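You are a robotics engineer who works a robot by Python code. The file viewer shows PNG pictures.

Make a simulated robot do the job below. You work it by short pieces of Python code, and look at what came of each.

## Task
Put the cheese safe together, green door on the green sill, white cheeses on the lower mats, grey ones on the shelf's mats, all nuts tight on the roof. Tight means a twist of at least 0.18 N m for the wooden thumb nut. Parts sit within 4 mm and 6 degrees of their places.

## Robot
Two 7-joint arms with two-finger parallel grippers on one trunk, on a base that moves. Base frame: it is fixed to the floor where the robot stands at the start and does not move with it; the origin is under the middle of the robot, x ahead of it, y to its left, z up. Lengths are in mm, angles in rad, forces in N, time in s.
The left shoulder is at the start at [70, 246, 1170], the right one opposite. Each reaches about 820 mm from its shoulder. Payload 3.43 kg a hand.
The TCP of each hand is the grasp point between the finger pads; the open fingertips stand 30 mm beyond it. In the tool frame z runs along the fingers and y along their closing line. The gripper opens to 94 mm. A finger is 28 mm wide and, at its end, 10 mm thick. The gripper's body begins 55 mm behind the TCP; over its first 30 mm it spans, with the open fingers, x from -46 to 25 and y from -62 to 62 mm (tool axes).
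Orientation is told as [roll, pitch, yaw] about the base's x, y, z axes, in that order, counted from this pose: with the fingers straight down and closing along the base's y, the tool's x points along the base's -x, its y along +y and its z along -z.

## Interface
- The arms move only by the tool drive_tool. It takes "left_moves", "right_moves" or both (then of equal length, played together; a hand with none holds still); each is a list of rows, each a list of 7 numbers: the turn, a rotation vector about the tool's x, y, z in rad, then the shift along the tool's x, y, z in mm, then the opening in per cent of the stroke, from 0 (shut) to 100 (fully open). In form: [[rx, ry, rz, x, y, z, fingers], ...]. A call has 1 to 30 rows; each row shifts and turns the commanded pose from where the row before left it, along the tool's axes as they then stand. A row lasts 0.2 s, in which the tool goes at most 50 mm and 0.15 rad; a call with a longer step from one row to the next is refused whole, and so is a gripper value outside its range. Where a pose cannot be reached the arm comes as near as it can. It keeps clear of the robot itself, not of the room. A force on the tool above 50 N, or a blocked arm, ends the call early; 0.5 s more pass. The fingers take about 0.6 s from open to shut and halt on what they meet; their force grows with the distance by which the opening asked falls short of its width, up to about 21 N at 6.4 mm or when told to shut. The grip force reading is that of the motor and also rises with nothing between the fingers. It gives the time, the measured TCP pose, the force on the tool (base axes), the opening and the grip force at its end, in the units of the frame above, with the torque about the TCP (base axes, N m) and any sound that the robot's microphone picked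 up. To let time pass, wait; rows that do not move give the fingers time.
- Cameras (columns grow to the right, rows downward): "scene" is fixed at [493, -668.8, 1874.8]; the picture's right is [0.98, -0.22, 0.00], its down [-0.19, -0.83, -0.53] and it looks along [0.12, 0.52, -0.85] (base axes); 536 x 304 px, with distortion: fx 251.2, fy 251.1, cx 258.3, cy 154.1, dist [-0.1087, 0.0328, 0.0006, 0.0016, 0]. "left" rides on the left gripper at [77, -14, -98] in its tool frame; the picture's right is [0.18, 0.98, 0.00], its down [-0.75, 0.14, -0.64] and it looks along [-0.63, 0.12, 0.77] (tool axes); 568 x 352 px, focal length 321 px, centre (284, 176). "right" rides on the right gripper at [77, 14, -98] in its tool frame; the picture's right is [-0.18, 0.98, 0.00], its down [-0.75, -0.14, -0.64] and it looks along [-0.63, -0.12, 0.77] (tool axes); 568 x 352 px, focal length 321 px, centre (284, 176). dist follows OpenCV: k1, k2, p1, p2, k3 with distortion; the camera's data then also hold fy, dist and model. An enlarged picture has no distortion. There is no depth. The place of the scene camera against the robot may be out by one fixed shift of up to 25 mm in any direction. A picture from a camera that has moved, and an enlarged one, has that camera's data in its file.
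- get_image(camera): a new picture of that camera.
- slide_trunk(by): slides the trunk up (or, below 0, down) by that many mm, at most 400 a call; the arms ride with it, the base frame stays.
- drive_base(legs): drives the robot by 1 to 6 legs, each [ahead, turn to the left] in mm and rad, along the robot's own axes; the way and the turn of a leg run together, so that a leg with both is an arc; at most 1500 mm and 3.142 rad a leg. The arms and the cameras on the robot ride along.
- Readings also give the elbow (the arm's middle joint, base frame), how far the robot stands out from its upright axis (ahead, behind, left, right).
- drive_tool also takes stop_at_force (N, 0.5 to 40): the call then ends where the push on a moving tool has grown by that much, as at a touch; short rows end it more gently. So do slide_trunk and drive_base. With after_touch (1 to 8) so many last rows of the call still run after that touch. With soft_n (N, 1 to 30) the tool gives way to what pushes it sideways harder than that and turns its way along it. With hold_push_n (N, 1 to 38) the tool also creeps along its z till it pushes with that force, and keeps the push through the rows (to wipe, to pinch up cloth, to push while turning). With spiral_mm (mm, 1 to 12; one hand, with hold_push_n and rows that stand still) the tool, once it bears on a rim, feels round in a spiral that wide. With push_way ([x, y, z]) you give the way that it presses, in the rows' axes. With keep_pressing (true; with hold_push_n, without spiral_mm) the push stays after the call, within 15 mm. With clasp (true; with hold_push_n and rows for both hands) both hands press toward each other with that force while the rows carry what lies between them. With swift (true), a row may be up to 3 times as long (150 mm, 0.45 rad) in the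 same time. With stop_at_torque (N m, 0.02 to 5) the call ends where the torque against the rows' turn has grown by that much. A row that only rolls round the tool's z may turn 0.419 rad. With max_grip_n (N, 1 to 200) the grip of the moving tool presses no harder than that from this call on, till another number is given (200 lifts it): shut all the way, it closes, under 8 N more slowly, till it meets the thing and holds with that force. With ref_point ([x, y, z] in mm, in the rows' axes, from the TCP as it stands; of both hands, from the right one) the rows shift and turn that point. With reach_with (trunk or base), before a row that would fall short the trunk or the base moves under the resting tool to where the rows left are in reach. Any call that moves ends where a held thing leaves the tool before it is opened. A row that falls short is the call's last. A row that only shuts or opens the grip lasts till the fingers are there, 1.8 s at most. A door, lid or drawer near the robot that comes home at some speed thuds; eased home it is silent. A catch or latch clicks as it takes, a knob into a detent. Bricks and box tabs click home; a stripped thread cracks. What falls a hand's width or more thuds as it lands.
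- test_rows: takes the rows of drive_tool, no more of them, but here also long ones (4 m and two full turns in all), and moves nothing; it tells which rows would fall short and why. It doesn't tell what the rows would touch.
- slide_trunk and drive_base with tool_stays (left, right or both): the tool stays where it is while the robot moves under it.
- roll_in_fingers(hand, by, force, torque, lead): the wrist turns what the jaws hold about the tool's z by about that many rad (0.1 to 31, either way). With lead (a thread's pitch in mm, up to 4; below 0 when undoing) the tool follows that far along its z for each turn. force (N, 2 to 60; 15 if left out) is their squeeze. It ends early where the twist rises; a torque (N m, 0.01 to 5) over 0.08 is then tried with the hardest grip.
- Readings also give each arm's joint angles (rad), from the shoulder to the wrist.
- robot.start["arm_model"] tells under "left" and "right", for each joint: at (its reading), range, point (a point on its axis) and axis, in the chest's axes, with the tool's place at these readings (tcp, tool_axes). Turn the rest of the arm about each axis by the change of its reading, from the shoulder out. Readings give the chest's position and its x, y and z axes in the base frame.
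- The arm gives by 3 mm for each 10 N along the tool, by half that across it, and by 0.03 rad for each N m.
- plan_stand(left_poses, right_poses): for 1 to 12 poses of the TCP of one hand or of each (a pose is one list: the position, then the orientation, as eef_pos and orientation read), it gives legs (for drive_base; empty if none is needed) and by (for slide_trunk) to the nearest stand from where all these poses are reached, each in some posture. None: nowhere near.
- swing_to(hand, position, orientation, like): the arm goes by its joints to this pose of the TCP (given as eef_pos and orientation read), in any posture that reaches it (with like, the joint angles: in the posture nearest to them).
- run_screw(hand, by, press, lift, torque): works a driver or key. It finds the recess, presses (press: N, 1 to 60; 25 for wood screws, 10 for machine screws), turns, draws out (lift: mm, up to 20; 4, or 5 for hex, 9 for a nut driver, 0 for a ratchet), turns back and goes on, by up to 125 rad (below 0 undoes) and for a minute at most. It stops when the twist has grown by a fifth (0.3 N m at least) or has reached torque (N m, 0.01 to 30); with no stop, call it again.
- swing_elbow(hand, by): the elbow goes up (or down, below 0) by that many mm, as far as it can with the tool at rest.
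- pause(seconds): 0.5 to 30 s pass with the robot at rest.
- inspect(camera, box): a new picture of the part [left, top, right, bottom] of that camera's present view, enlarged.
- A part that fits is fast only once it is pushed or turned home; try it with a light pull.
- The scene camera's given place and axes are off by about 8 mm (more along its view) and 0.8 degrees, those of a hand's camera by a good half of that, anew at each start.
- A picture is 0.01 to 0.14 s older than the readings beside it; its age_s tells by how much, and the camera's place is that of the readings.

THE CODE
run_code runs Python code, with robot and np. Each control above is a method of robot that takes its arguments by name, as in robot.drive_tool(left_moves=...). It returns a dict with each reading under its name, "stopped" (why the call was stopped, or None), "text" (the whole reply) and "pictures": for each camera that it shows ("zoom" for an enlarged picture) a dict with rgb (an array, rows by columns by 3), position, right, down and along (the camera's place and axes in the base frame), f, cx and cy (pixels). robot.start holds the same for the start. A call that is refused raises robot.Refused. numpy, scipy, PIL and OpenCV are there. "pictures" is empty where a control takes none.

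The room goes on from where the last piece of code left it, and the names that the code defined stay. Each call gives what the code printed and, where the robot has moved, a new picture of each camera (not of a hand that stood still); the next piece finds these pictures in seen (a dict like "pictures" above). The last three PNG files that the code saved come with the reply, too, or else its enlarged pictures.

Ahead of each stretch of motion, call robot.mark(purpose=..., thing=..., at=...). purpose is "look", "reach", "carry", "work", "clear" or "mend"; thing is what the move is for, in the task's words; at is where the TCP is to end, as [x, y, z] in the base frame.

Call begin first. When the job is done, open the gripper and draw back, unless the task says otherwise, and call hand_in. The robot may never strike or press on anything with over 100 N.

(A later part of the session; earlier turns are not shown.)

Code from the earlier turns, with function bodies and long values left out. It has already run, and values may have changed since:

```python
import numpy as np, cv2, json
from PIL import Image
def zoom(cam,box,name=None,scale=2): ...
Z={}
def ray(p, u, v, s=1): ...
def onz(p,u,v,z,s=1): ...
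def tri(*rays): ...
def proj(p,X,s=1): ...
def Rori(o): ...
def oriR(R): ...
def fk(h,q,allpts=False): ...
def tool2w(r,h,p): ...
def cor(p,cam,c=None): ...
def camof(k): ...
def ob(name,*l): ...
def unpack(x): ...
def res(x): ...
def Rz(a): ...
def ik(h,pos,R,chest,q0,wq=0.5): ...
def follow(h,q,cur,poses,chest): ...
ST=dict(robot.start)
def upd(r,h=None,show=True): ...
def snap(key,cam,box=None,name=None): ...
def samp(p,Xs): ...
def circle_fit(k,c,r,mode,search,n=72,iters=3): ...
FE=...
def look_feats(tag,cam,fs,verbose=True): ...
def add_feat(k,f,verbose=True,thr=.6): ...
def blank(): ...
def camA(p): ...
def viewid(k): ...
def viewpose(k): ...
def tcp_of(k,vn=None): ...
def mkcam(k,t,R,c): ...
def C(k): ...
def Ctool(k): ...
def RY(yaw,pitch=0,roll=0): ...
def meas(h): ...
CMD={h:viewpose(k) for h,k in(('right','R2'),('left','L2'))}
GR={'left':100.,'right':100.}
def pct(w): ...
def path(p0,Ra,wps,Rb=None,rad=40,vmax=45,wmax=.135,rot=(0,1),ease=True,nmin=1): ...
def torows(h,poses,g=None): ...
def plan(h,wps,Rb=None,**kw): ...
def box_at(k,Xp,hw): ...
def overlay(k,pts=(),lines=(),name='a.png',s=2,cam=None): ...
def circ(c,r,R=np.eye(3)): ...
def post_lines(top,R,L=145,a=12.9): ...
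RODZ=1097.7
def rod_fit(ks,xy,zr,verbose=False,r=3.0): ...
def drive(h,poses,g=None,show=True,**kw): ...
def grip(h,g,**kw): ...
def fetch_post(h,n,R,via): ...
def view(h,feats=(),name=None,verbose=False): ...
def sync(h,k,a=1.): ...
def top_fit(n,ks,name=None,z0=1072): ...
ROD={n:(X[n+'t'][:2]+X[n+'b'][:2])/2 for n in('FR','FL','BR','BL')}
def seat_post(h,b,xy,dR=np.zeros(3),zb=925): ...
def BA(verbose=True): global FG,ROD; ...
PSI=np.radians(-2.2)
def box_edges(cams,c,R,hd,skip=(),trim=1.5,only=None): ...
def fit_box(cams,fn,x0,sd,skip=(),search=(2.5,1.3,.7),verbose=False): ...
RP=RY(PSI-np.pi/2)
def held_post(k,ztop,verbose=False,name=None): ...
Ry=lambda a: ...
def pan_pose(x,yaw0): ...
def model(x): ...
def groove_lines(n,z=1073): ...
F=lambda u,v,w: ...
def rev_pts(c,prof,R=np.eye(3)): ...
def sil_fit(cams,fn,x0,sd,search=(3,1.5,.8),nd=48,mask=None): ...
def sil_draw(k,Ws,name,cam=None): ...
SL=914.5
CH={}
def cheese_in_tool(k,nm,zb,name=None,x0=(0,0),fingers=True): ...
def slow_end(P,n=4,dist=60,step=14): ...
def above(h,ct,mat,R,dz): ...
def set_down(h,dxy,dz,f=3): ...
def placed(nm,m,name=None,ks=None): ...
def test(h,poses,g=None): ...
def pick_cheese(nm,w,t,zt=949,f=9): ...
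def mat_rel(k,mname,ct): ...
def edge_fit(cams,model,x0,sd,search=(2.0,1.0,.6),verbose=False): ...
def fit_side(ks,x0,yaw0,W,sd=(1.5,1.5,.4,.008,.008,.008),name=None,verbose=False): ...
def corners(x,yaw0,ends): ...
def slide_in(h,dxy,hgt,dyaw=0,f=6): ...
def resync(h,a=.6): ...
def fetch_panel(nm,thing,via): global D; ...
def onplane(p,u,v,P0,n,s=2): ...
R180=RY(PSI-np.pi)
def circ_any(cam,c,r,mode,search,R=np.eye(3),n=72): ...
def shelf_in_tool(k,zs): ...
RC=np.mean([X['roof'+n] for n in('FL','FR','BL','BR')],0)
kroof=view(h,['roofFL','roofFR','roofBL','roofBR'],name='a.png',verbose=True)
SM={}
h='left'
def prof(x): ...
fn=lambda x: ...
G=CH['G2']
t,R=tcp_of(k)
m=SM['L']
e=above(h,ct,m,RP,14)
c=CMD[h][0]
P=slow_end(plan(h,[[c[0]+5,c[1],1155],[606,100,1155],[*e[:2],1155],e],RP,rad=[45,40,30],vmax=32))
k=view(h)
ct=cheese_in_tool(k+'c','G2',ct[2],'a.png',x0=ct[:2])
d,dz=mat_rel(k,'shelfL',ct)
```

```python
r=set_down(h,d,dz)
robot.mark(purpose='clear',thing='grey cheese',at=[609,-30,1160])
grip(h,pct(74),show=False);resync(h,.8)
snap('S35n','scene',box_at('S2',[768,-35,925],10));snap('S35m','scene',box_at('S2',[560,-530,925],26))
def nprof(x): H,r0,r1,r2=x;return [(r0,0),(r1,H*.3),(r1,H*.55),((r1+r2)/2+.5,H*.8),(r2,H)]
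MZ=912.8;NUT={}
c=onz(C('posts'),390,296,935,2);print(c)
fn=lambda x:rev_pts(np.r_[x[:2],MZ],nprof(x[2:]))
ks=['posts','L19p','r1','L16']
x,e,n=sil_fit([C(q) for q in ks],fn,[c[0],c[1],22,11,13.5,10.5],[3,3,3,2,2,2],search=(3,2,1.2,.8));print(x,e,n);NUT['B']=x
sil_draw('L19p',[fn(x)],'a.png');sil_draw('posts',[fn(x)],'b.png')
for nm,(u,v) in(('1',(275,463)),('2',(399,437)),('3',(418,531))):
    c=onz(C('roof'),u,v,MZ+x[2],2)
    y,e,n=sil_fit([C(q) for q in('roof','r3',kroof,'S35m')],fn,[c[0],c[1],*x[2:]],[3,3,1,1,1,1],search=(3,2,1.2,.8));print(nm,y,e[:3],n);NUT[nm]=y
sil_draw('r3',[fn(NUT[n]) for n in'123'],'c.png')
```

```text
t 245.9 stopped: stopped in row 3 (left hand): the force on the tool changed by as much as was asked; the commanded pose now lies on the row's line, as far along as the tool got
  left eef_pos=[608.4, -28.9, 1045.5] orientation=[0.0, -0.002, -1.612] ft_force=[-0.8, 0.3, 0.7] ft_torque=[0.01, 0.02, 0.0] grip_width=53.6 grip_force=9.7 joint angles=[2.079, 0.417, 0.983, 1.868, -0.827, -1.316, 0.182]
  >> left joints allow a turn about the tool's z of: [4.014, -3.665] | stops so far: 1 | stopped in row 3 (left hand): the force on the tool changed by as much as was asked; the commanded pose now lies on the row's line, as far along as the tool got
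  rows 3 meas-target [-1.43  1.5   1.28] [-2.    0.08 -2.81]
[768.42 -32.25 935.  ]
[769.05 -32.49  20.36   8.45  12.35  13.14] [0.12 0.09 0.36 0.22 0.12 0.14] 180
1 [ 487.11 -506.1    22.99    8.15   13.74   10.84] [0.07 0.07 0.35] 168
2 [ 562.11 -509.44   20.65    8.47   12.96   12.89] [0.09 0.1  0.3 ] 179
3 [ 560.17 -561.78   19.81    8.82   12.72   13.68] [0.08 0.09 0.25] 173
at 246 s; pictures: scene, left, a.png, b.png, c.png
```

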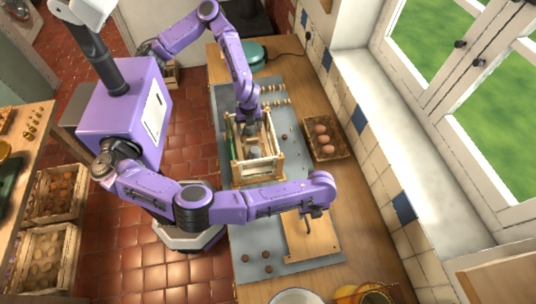

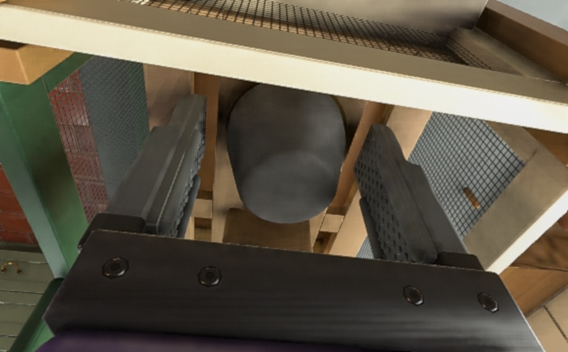

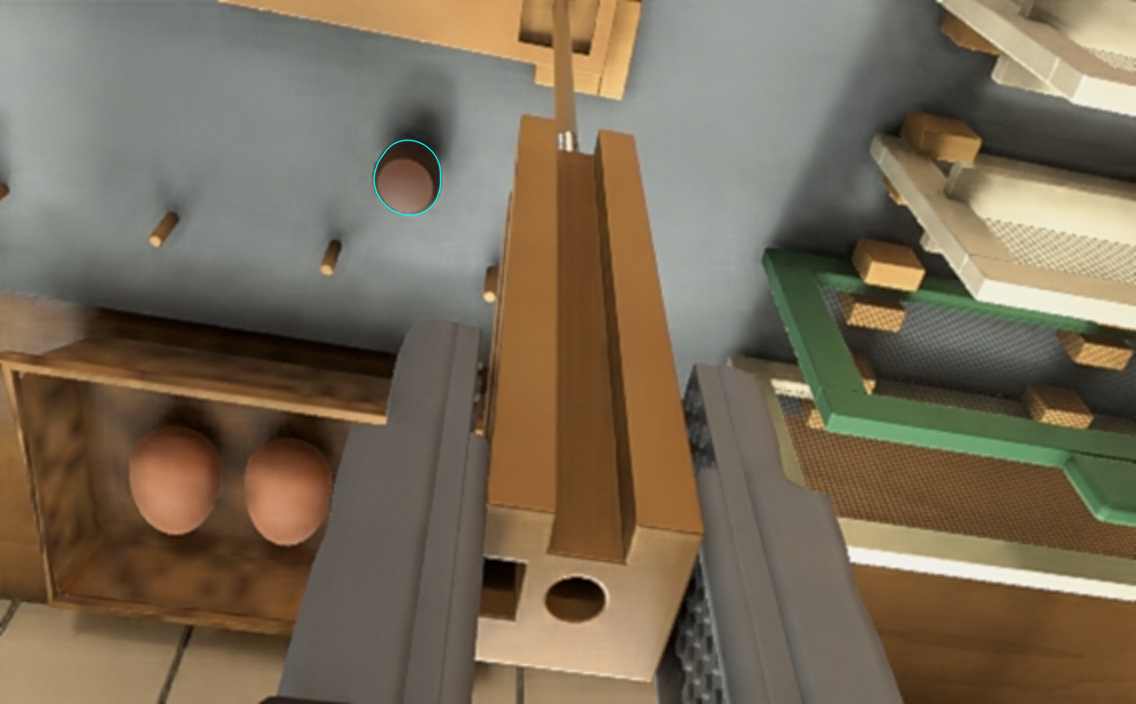

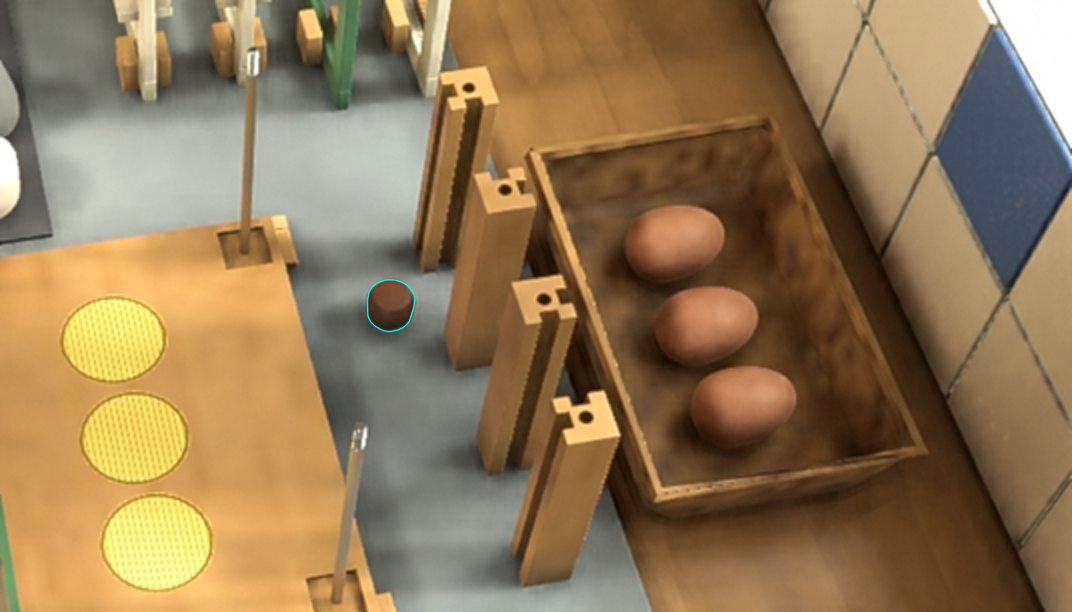

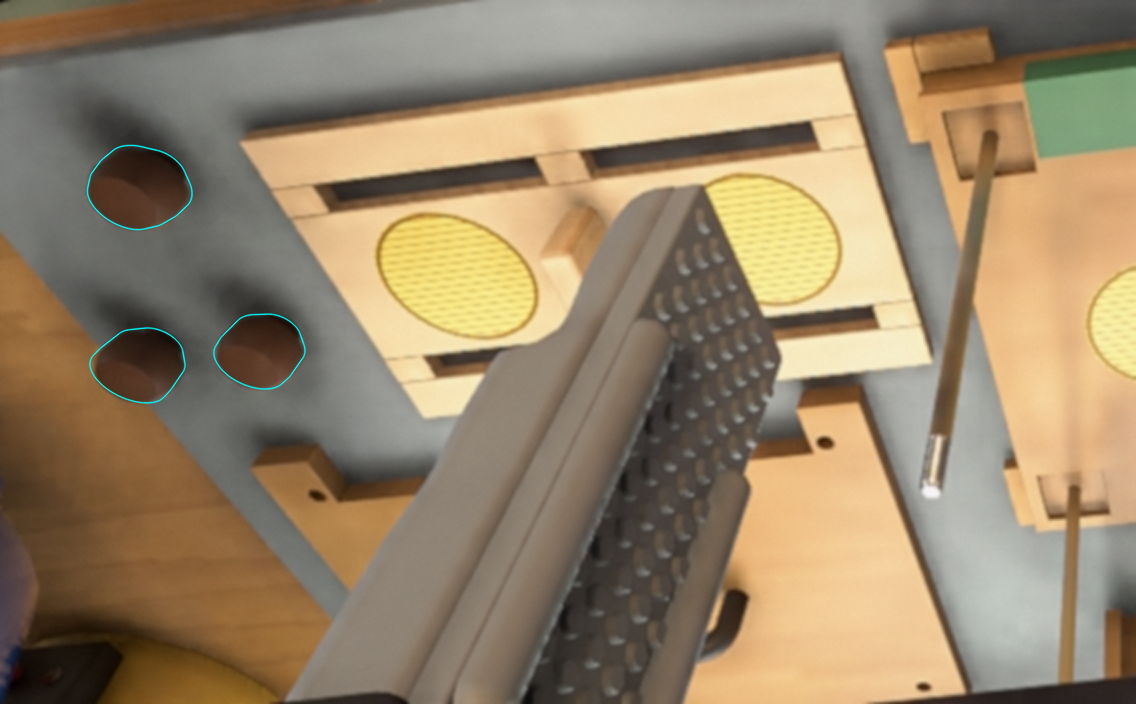

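```python
snap(kroof+'n','right',[25,160,165,235],'a.png')
Image.fromarray(Z['S35m']['rgb']).resize((1072,612),Image.BICUBIC).save('b.png')
Image.fromarray(Z['S35n']['rgb']).resize((1072,612),Image.BICUBIC).save('c.png')
```

```text
at 246 s; pictures: a.png, b.png, c.png
```

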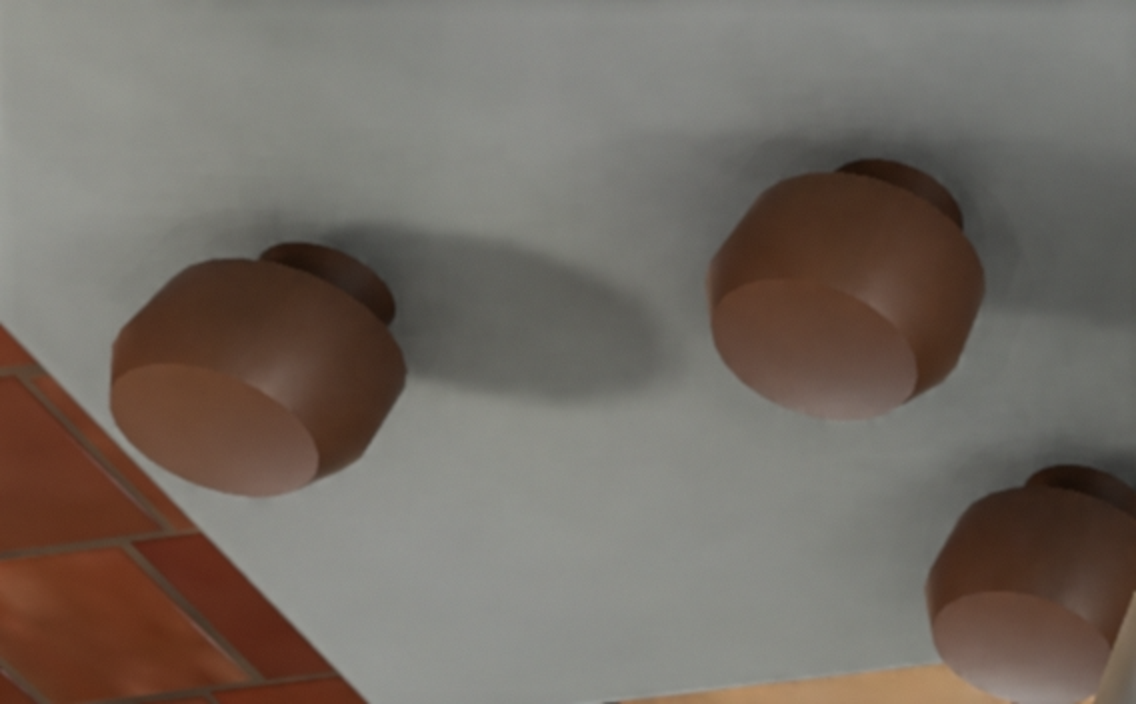

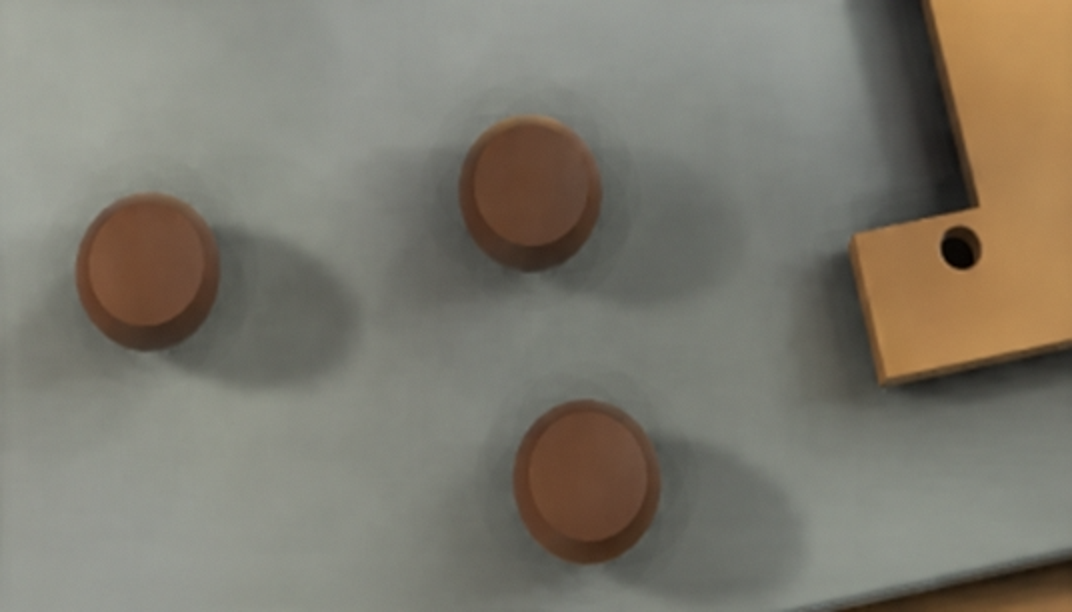

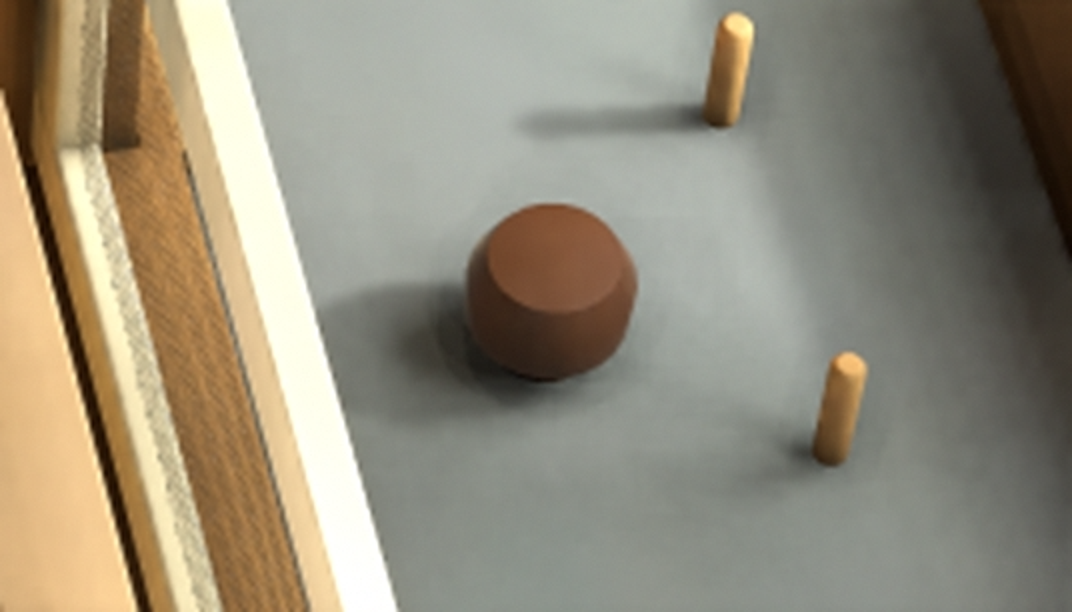

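```python
def nprof(x): H,rn,r1,z1,r2,z2,r3=x;return [(rn,0),(r1,z1),(r2,z2),(r3,H)]
fn=lambda x:rev_pts(np.r_[x[:2],MZ],nprof(x[2:]))
NS=[25,7,12,9.5,13.2,19,10.6]
for nm in'213':
    y,e,n=sil_fit([C(q) for q in('r3',kroof+'n','S35m')],fn,[*NUT[nm][:2],*NS],[2,2,2,1,1,2,.5,2,1],search=(2.5,1.5,1,.6));print(nm,y,e[:3],n);NUT[nm]=y
NS=np.mean([NUT[n][2:] for n in'123'],0);print(NS)
y,e,n=sil_fit([C(q) for q in('S35n','L19p','r1','L16')],fn,[*NUT['B'][:2],*NS],[2,2]+[.3]*7,search=(2.5,1.5,1,.6));print(y,n);NUT['B']=y
sil_draw(kroof+'n',[fn(NUT[n]) for n in'123'],'a.png');sil_draw('S35n',[fn(y)],'b.png')
```

```text
2 [ 562.21 -509.5    22.98    8.62   13.37    8.16   13.71   15.73   10.71] [0.06 0.08 0.35] 138
1 [ 487.23 -506.64   23.06    8.63   13.52    8.65   13.73   15.89   10.58] [0.06 0.07 0.32] 143
3 [ 560.29 -561.42   22.79    8.7    13.7    10.3    13.75   15.51   10.92] [0.07 0.09 0.39] 120
[22.94  8.65 13.53  9.04 13.73 15.71 10.74]
[769.35 -32.59  23.04   8.63  13.32   8.89  13.72  17.31  10.96] 182
at 246 s; pictures: a.png, b.png
```

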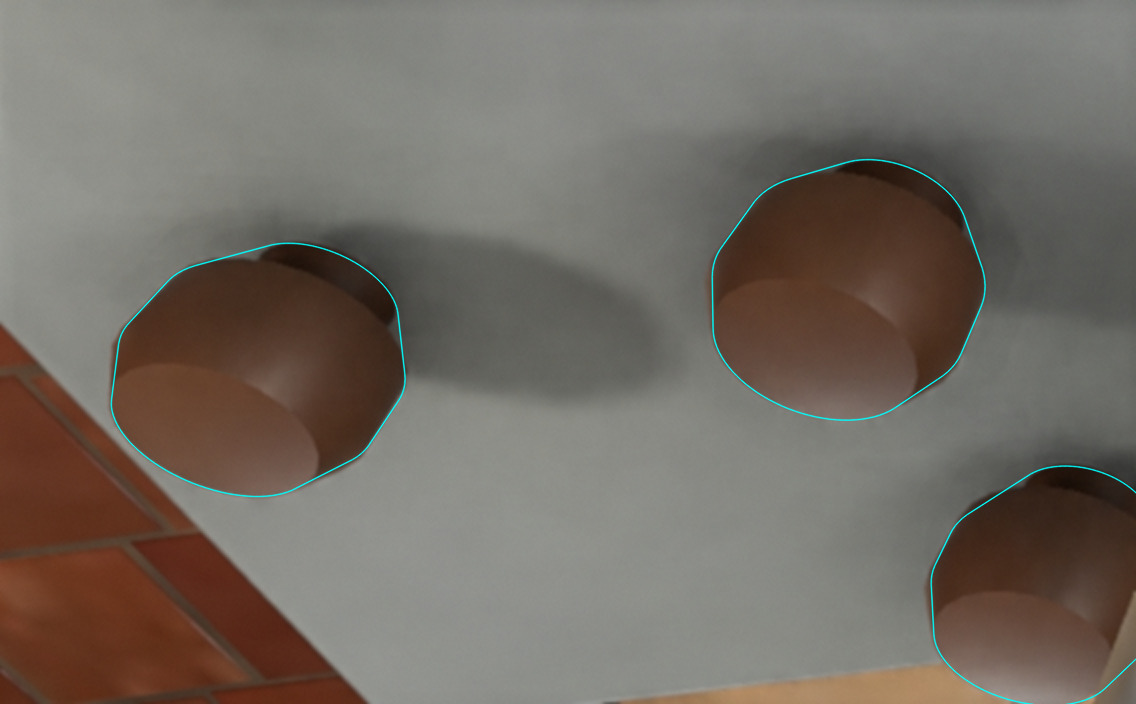

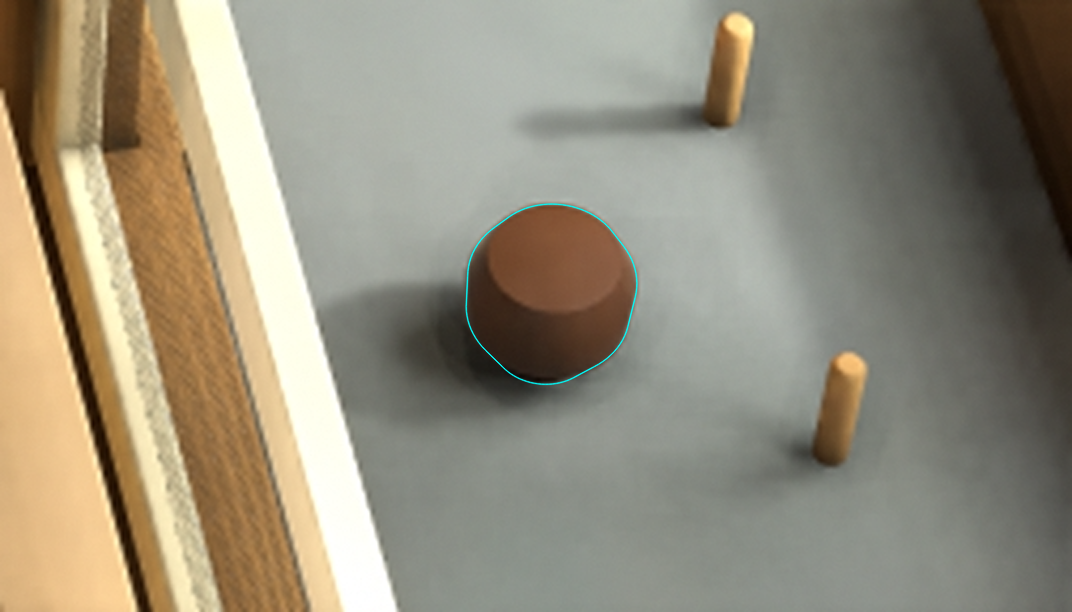

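```python
c=CMD[h][0];N=NUT['B']
robot.mark(purpose='reach',thing='thumb nut',at=[*N[:2].round(),946])
P=slow_end(plan(h,[[c[0],c[1],1165],[*N[:2],1165],[*N[:2],1030]],R180,rad=[30,35],vmax=32,rot=(.25,.8)),dist=40,step=16);test(h,P);print(len(P))
r=drive(h,P,np.interp(np.arange(len(P)),[4,9],[pct(74),pct(52)]));print(r['left_elbow'])
k=view(h,name='a.png')
def nut_in_tool(k,zb,name=None,x0=(0,0),held=False,sdz=.5):
    cam=Ctool(k);Rf=np.diag([1.,-1,-1]);fn=lambda x:rev_pts(x[:3],nprof(NS+np.array([0,0,1,0,1,0,1])*x[3]),Rf)
    cu=proj(cam,[0,0,zb-12])[0];hw=cam['f']*10/145
    x,e,n=sil_fit([cam],fn,[*x0,zb,0],[2,2 if not held else .5,sdz,.2],search=(2.5,1.2,.6),mask=(lambda ci,q:abs(q[0]-cu)<hw) if held else None,nd=72)
    if name: sil_draw(k,[fn(x)],name,cam)
    print('nut in tool',x,e[:3],n);return x[:3]
t,R=tcp_of(k);snap(k+'n',h,box_at(k,[*N[:2],925],55));nt=nut_in_tool(k+'n',t[2]-MZ,'b.png',x0=(R.T@(np.r_[N[:2],MZ]-t))[:2]);print(t+R@nt)
placed('G2',SM['L']);placed('G1',SM['R']);snap('S36','scene',box_at('S2',[670,-80,1060],62),'c.png');
```

```text
20
t 250.9 stopped: None
  left eef_pos=[771.2, -32.1, 1030.6] orientation=[-0.003, -0.001, 3.105] ft_force=[0.1, 0.4, 0.3] ft_torque=[0.0, 0.02, 0.0] grip_width=52.5 grip_force=0.2 joint angles=[1.642, 0.309, 1.353, 1.119, -0.899, -1.716, -1.66]
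  >> left joints allow a turn about the tool's z of: [1.396, -5.411] | stops so far: 1
  rows 20 meas-target [1.85 0.49 0.6 ] [3.04 0.89 1.8 ]
[563.8, 228.3, 1264.2]
nut in tool [ -0.25  -0.09 117.42   0.18] [0.22 0.09 0.5 ] 72
[769.85 -31.24 912.84]
G2 off its mat by [-0.26 -1.36] [0.13 0.15] 37
G1 off its mat by [-0.02  0.32] [0.11 0.18] 37
at 251 s; pictures: scene, left, a.png, b.png, c.png
```

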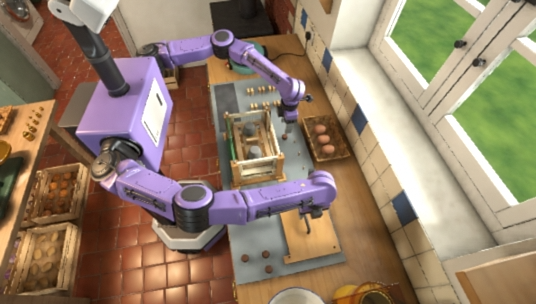

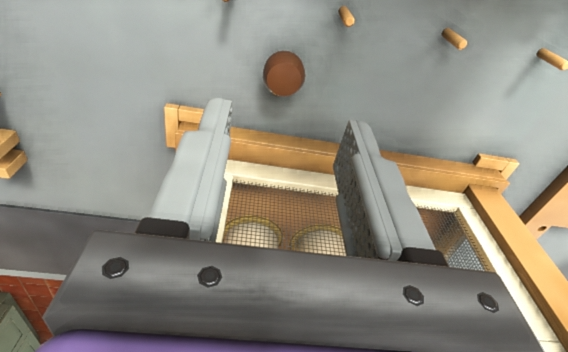

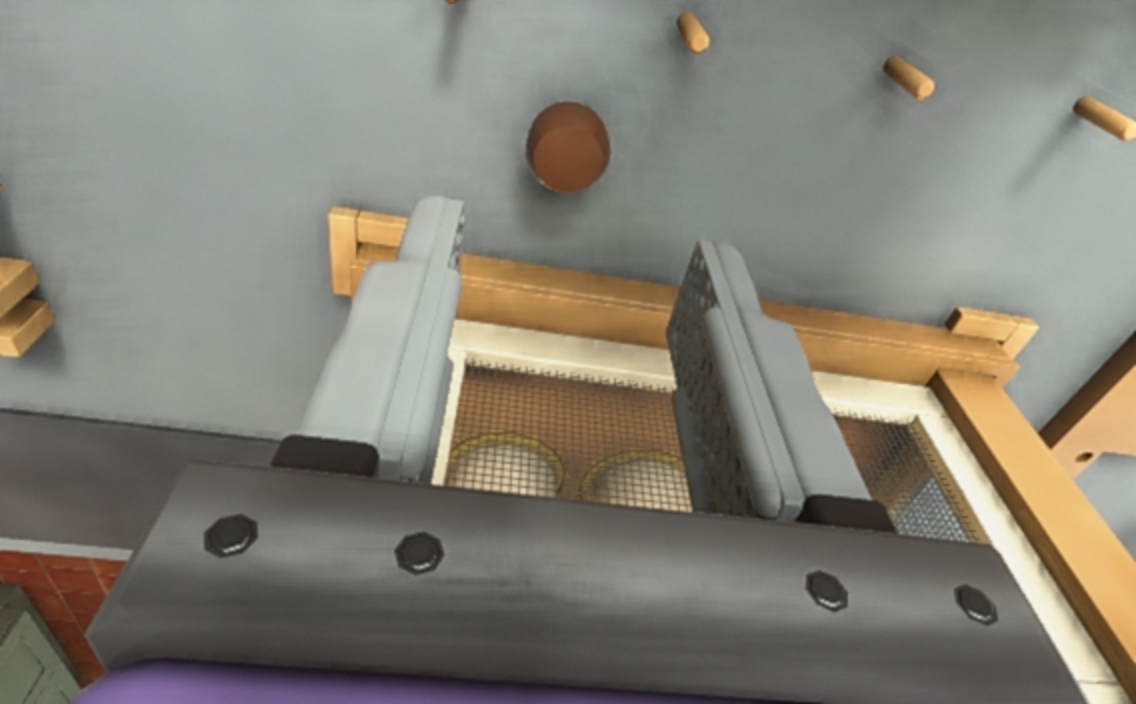

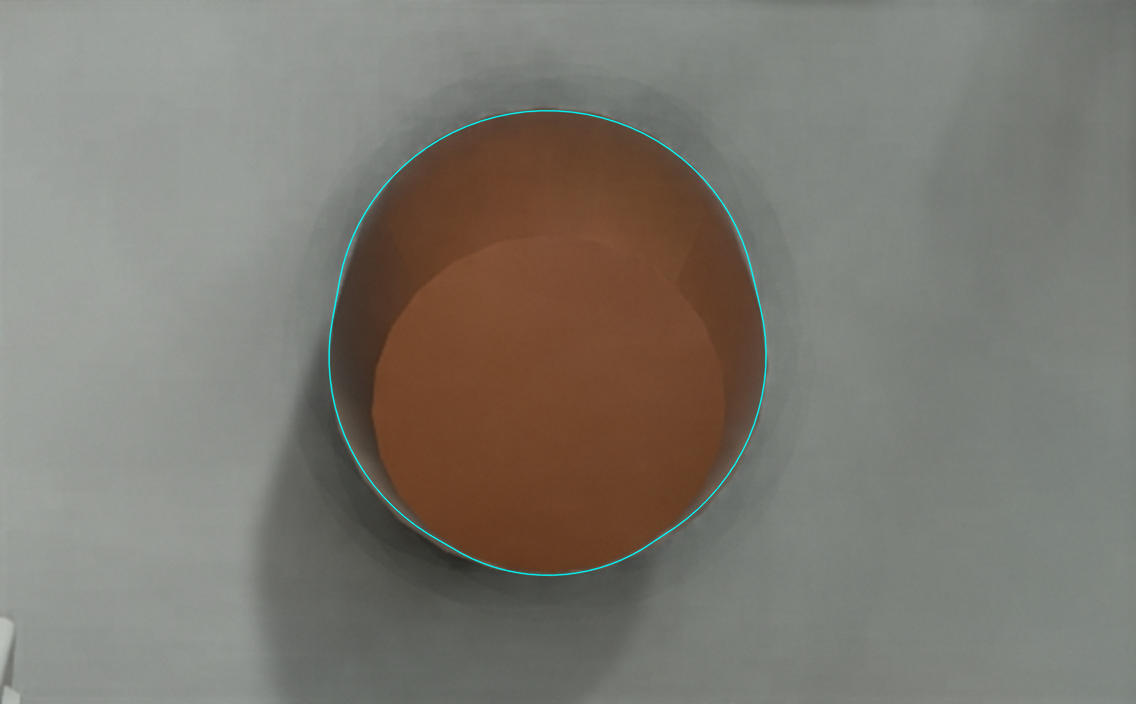

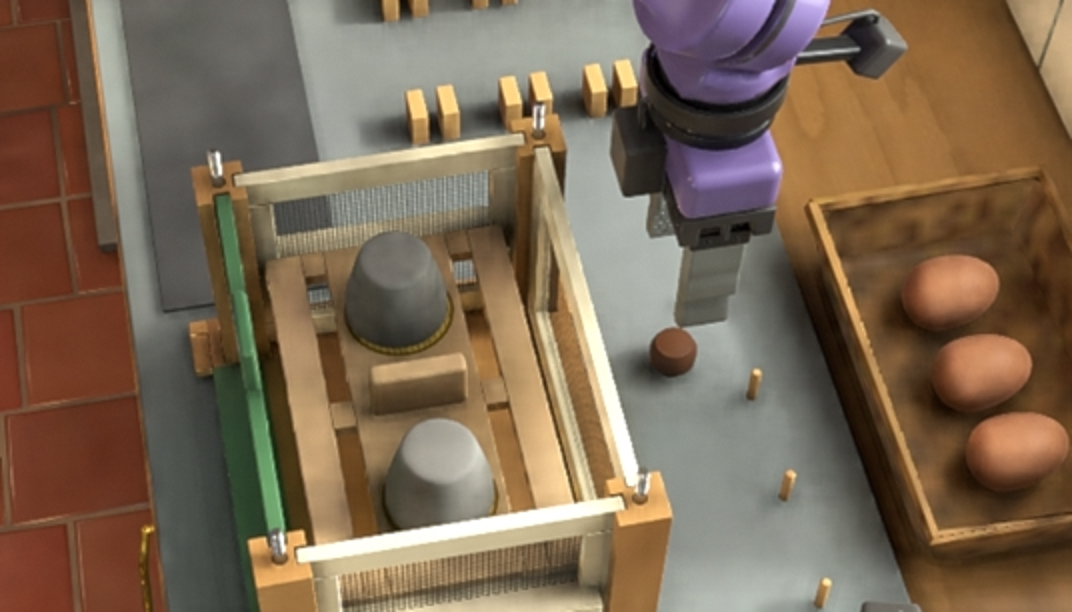

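```python
r=upd(robot.swing_elbow(hand='left',by=90),h);print(r['left_elbow'])
k=view(h);t,R=tcp_of(k);snap(k+'n',h,box_at(k,[*N[:2],925],55));nt=nut_in_tool(k+'n',t[2]-MZ,None);w=t+R@nt
c,Q=CMD[h];a=np.r_[c[:2]+w[:2]-t[:2],c[2]+985-t[2]];zoff=c[2]-t[2]
P=path(c,Q,[a],vmax=16);test(h,P);r=drive(h,P);print(r['left_elbow'])
snap('S37','scene',box_at('S2',[720,0,1120],36),'a.png');
```

```text
t 252.4 stopped: None
  left eef_pos=[771.6, -32.0, 1030.7] orientation=[-0.003, -0.001, 3.105] ft_force=[-0.1, 0.4, 0.5] ft_torque=[0.01, 0.0, -0.01] grip_width=52.5 grip_force=0.1 joint angles=[1.986, 0.096, 0.684, 1.117, -0.375, -1.319, -1.983]
  >> stops so far: 1
[545.2, 181.9, 1348.5]
nut in tool [ -0.59  -0.04 117.44   0.17] [0.22 0.09 0.51] 71
t 253.8 stopped: None
  left eef_pos=[769.5, -31.2, 985.0] orientation=[-0.003, -0.001, 3.105] ft_force=[-0.6, -0.2, 0.0] ft_torque=[-0.04, -0.01, 0.0] grip_width=52.5 grip_force=0.0 joint angles=[1.902, 0.077, 0.658, 1.094, -0.424, -1.232, -2.009]
  >> left joints allow a turn about the tool's z of: [1.222, -3.84] | stops so far: 1
  rows 5 meas-target [0.81 1.01 0.31] [3.04 0.89 1.8 ]
[552.8, 174.9, 1323.6]
at 254 s; pictures: scene, left, a.png
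```

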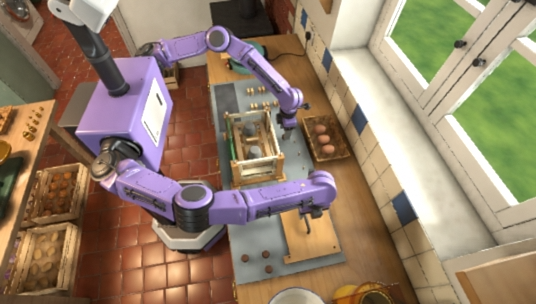

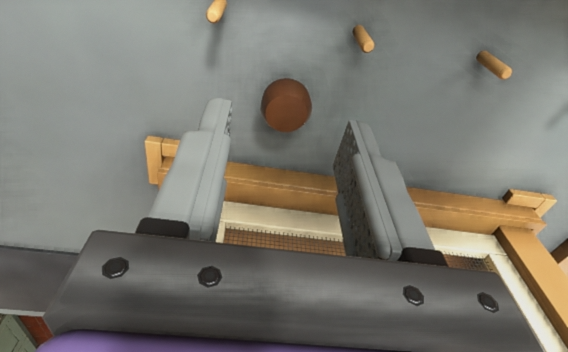

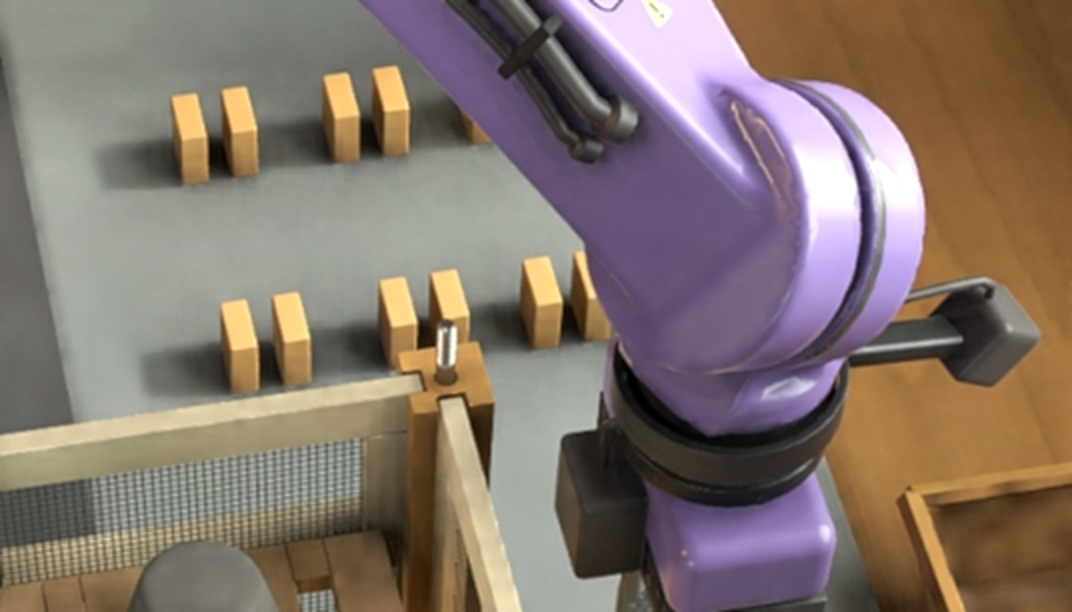

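```python
def pick_nut(N,name='a.png'):
    k=view(h);t,R=tcp_of(k);snap(k+'n',h,box_at(k,[*N[:2],925],55));nt=nut_in_tool(k+'n',t[2]-MZ,None,x0=(R.T@(np.r_[N[:2],MZ]-t))[:2]);w=t+R@nt
    c,Q=CMD[h];a=np.r_[c[:2]+w[:2]-t[:2],c[2]+946.5-t[2]]
    P=path(c,Q,[a+[0,0,22],a],rad=6,vmax=13);test(h,P);drive(h,P,np.interp(np.arange(len(P)),[len(P)-3,len(P)-1],[GR[h],pct(44)]),show=False)
    r=grip(h,0,max_grip_n=200);assert 22<ST[h+'_grip_width']<32
    k=view(h);t,R=tcp_of(k);snap(k+'n',h,[235,70,335,170]);return nut_in_tool(k+'n',t[2]-MZ,name,held=True)
ntL=pick_nut(N)
c=CMD[h][0];robot.mark(purpose='carry',thing='thumb nut',at=[700,150,1180])
P=plan(h,[[c[0],c[1],1180],[700,160,1180]],RP,rad=45,vmax=30,rot=(.5,1));test(h,P)
r=drive(h,P)
k=view(h,name='b.png');snap(k+'n',h,[235,70,335,170]);ntL=nut_in_tool(k+'n',ntL[2],'c.png',held=True,x0=ntL[:2])
```

```text
nut in tool [ 1.31  0.32 71.07  0.09] [0.26 0.1  0.49] 72
t 255.7 stopped: None
  left eef_pos=[770.3, -31.8, 948.0] orientation=[-0.005, -0.003, 3.105] ft_force=[-0.3, 0.7, 0.5] ft_torque=[0.0, 0.01, 0.01] grip_width=26.6 grip_force=20.3 joint angles=[1.819, 0.051, 0.639, 1.037, -0.45, -1.183, -2.035]
  >> left joints allow a turn about the tool's z of: [1.222, -4.014] | stops so far: 1
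  rows 1 meas-target [0.43 0.49 0.69] [5.11 2.81 1.8 ]
nut in tool [ 0.24  0.01 34.79  0.05] [0.32 0.21 0.5 ] 19
t 260.4 stopped: None
  left eef_pos=[699.5, 160.1, 1181.0] orientation=[0.0, -0.005, -1.604] ft_force=[-0.2, -0.2, 0.0] ft_torque=[-0.04, 0.03, 0.01] grip_width=26.6 grip_force=21.3 joint angles=[2.78, 0.291, 0.154, 1.754, -0.01, -1.276, -0.824]
  >> left joints allow a turn about the tool's z of: [3.665, -2.793] | stops so far: 1
  rows 21 meas-target [-0.5  0.1  1. ] [-5.    0.18  5.19]
nut in tool [ 0.22 -0.05 34.75  0.06] [0.32 0.19 0.48] 20
at 260 s; pictures: scene, left, a.png, b.png, c.png
```

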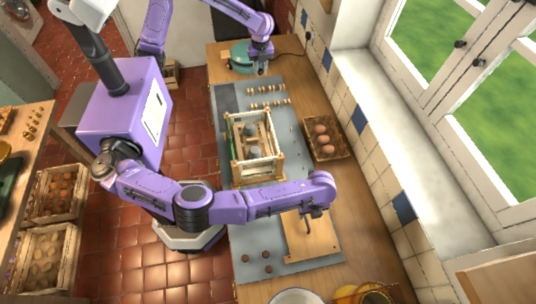

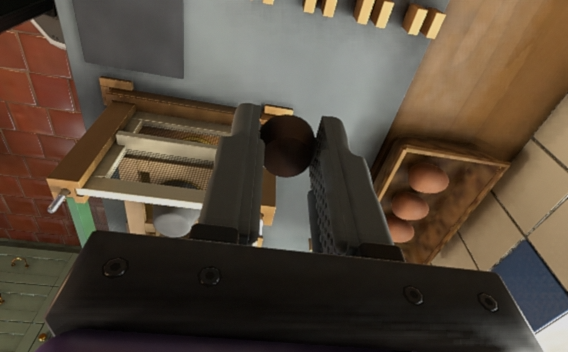

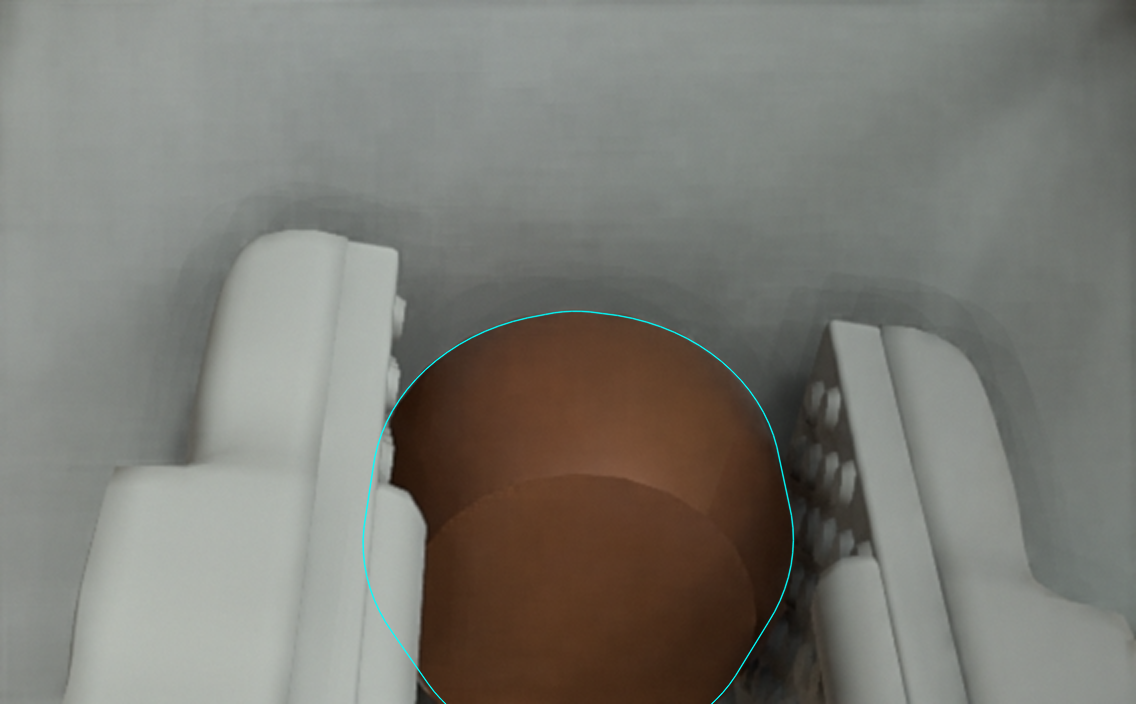

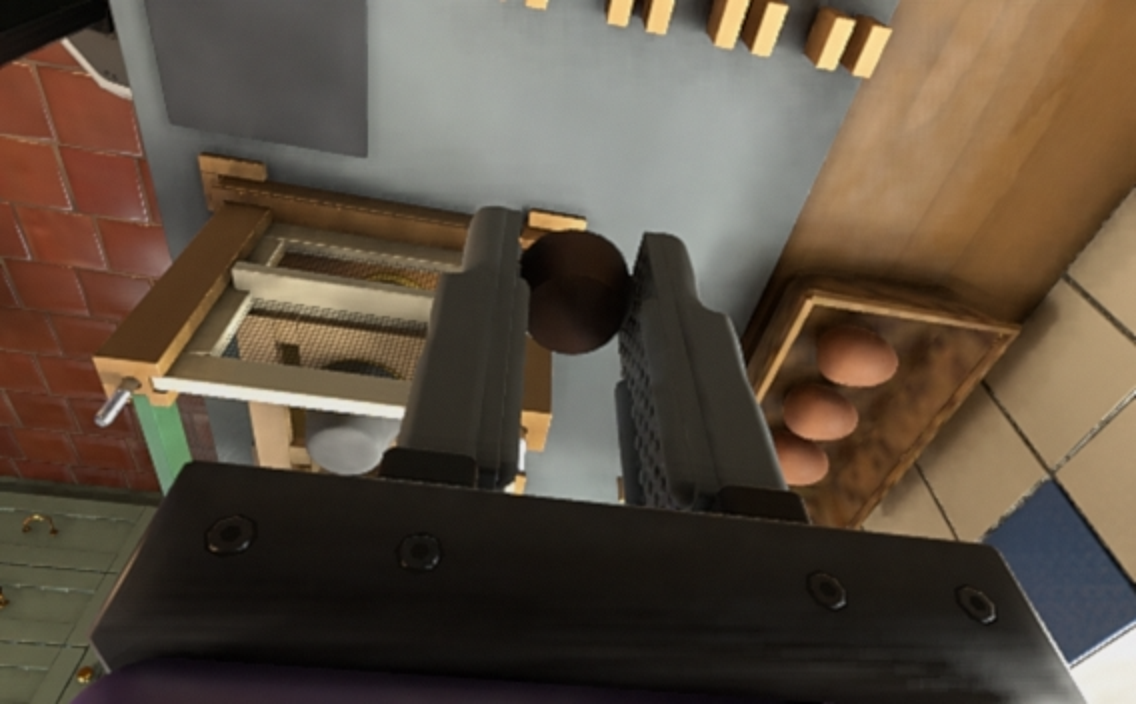

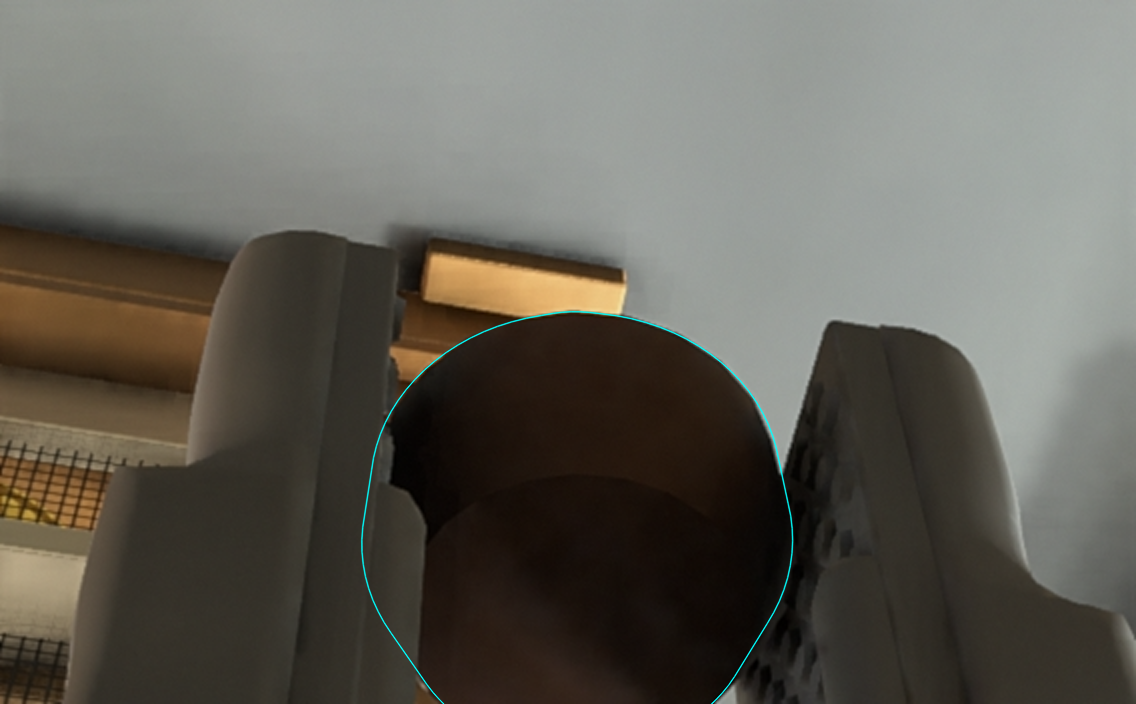

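```python
h='right';kl=k
ks=['roof',kroof,'R13','L49','R2'];cams=[C(q) for q in ks]
def bar_model(x):
    c=np.array([x[0],RC[1],x[1]]);a=Rz(PSI)@[0,1,0];M=[]
    for i,p in enumerate(cams):
        n=np.cross(a,c-p['position']);n/=np.linalg.norm(n)
        for s in(1,-1): M.append((i,c-a*28+s*x[2]*n,c+a*(28 if ks[i]!='R2' else -5)+s*x[2]*n))
    return M
x,e=edge_fit(cams,bar_model,[731,957,4.7],[3,5,1],search=(5,3,1.5,.8),verbose=True);print(x,e,RC);BAR=x
print('ends',onz(C('roof'),615,160,x[1]+2,2),onz(C('roof'),655,321,x[1],2))
overlay('L49',[],[[a,b] for i,a,b in bar_model(x) if i==3],'a.png')
def rod_tip(n,ks):
    """rod axis from the bare part over the post, with the height fixed"""
    cams=[C(q) for q in ks];fn=lambda x:rev_pts(np.r_[x[:2],x[2]],[(3,-14),(3,-1.1),(2,0)])
    x,e,nn=sil_fit(cams,fn,[*ROD[n],RODZ],[1,1,.4],search=(1.2,.7,.5),mask=lambda ci,q:(q-proj(cams[ci],[*ROD[n],RODZ-9]))@(proj(cams[ci],[*ROD[n],RODZ])-proj(cams[ci],[*ROD[n],RODZ-9]))>0)
    print(n,'tip',x,'vs',x[:2]-ROD[n],e,nn);return x
TIP={}
for n in ROD:
    snap('S38'+n,'scene',box_at('S2',[*ROD[n],1088],10));ks_=['S38'+n]
    if n=='FL': snap(kl+'t','left',box_at(kl,[*ROD[n],1090],45));ks_.append(kl+'t')
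    TIP[n]=rod_tip(n,ks_)
sil_draw(kl+'t',[rev_pts(TIP['FL'],[(3,-14),(3,-1.1),(2,0)])],'b.png')
```

```text
edges [(0, 9, 0.6), (1, 9, 1.8), (2, 17, -0.6), (3, 17, -0.0), (4, 5, -0.0), (5, 6, -1.0), (6, 9, -0.0), (7, 9, -0.0), (8, 4, 0.3), (9, 4, -1.3)]
[735.22 953.15   5.61] [0.09 0.28 0.08] [ 730.74 -425.76  923.46]
ends [ 736.48 -379.56  955.15] [ 728.5  -481.16  953.15]
FR tip [ 518.97 -203.11 1097.67] vs [ 0.27 -0.39] [0.19 0.28 0.39] 19
FL tip [ 527.21   26.73 1097.58] vs [-0.13 -0.3 ] [0.12 0.14 0.13] 41
BR tip [ 688.63 -209.54 1097.69] vs [ 0.26 -0.26] [0.19 0.28 0.39] 19
BL tip [ 697.12   20.29 1097.67] vs [-0.08 -0.16] [0.17 0.37 0.38] 23
at 260 s; pictures: a.png, b.png
```

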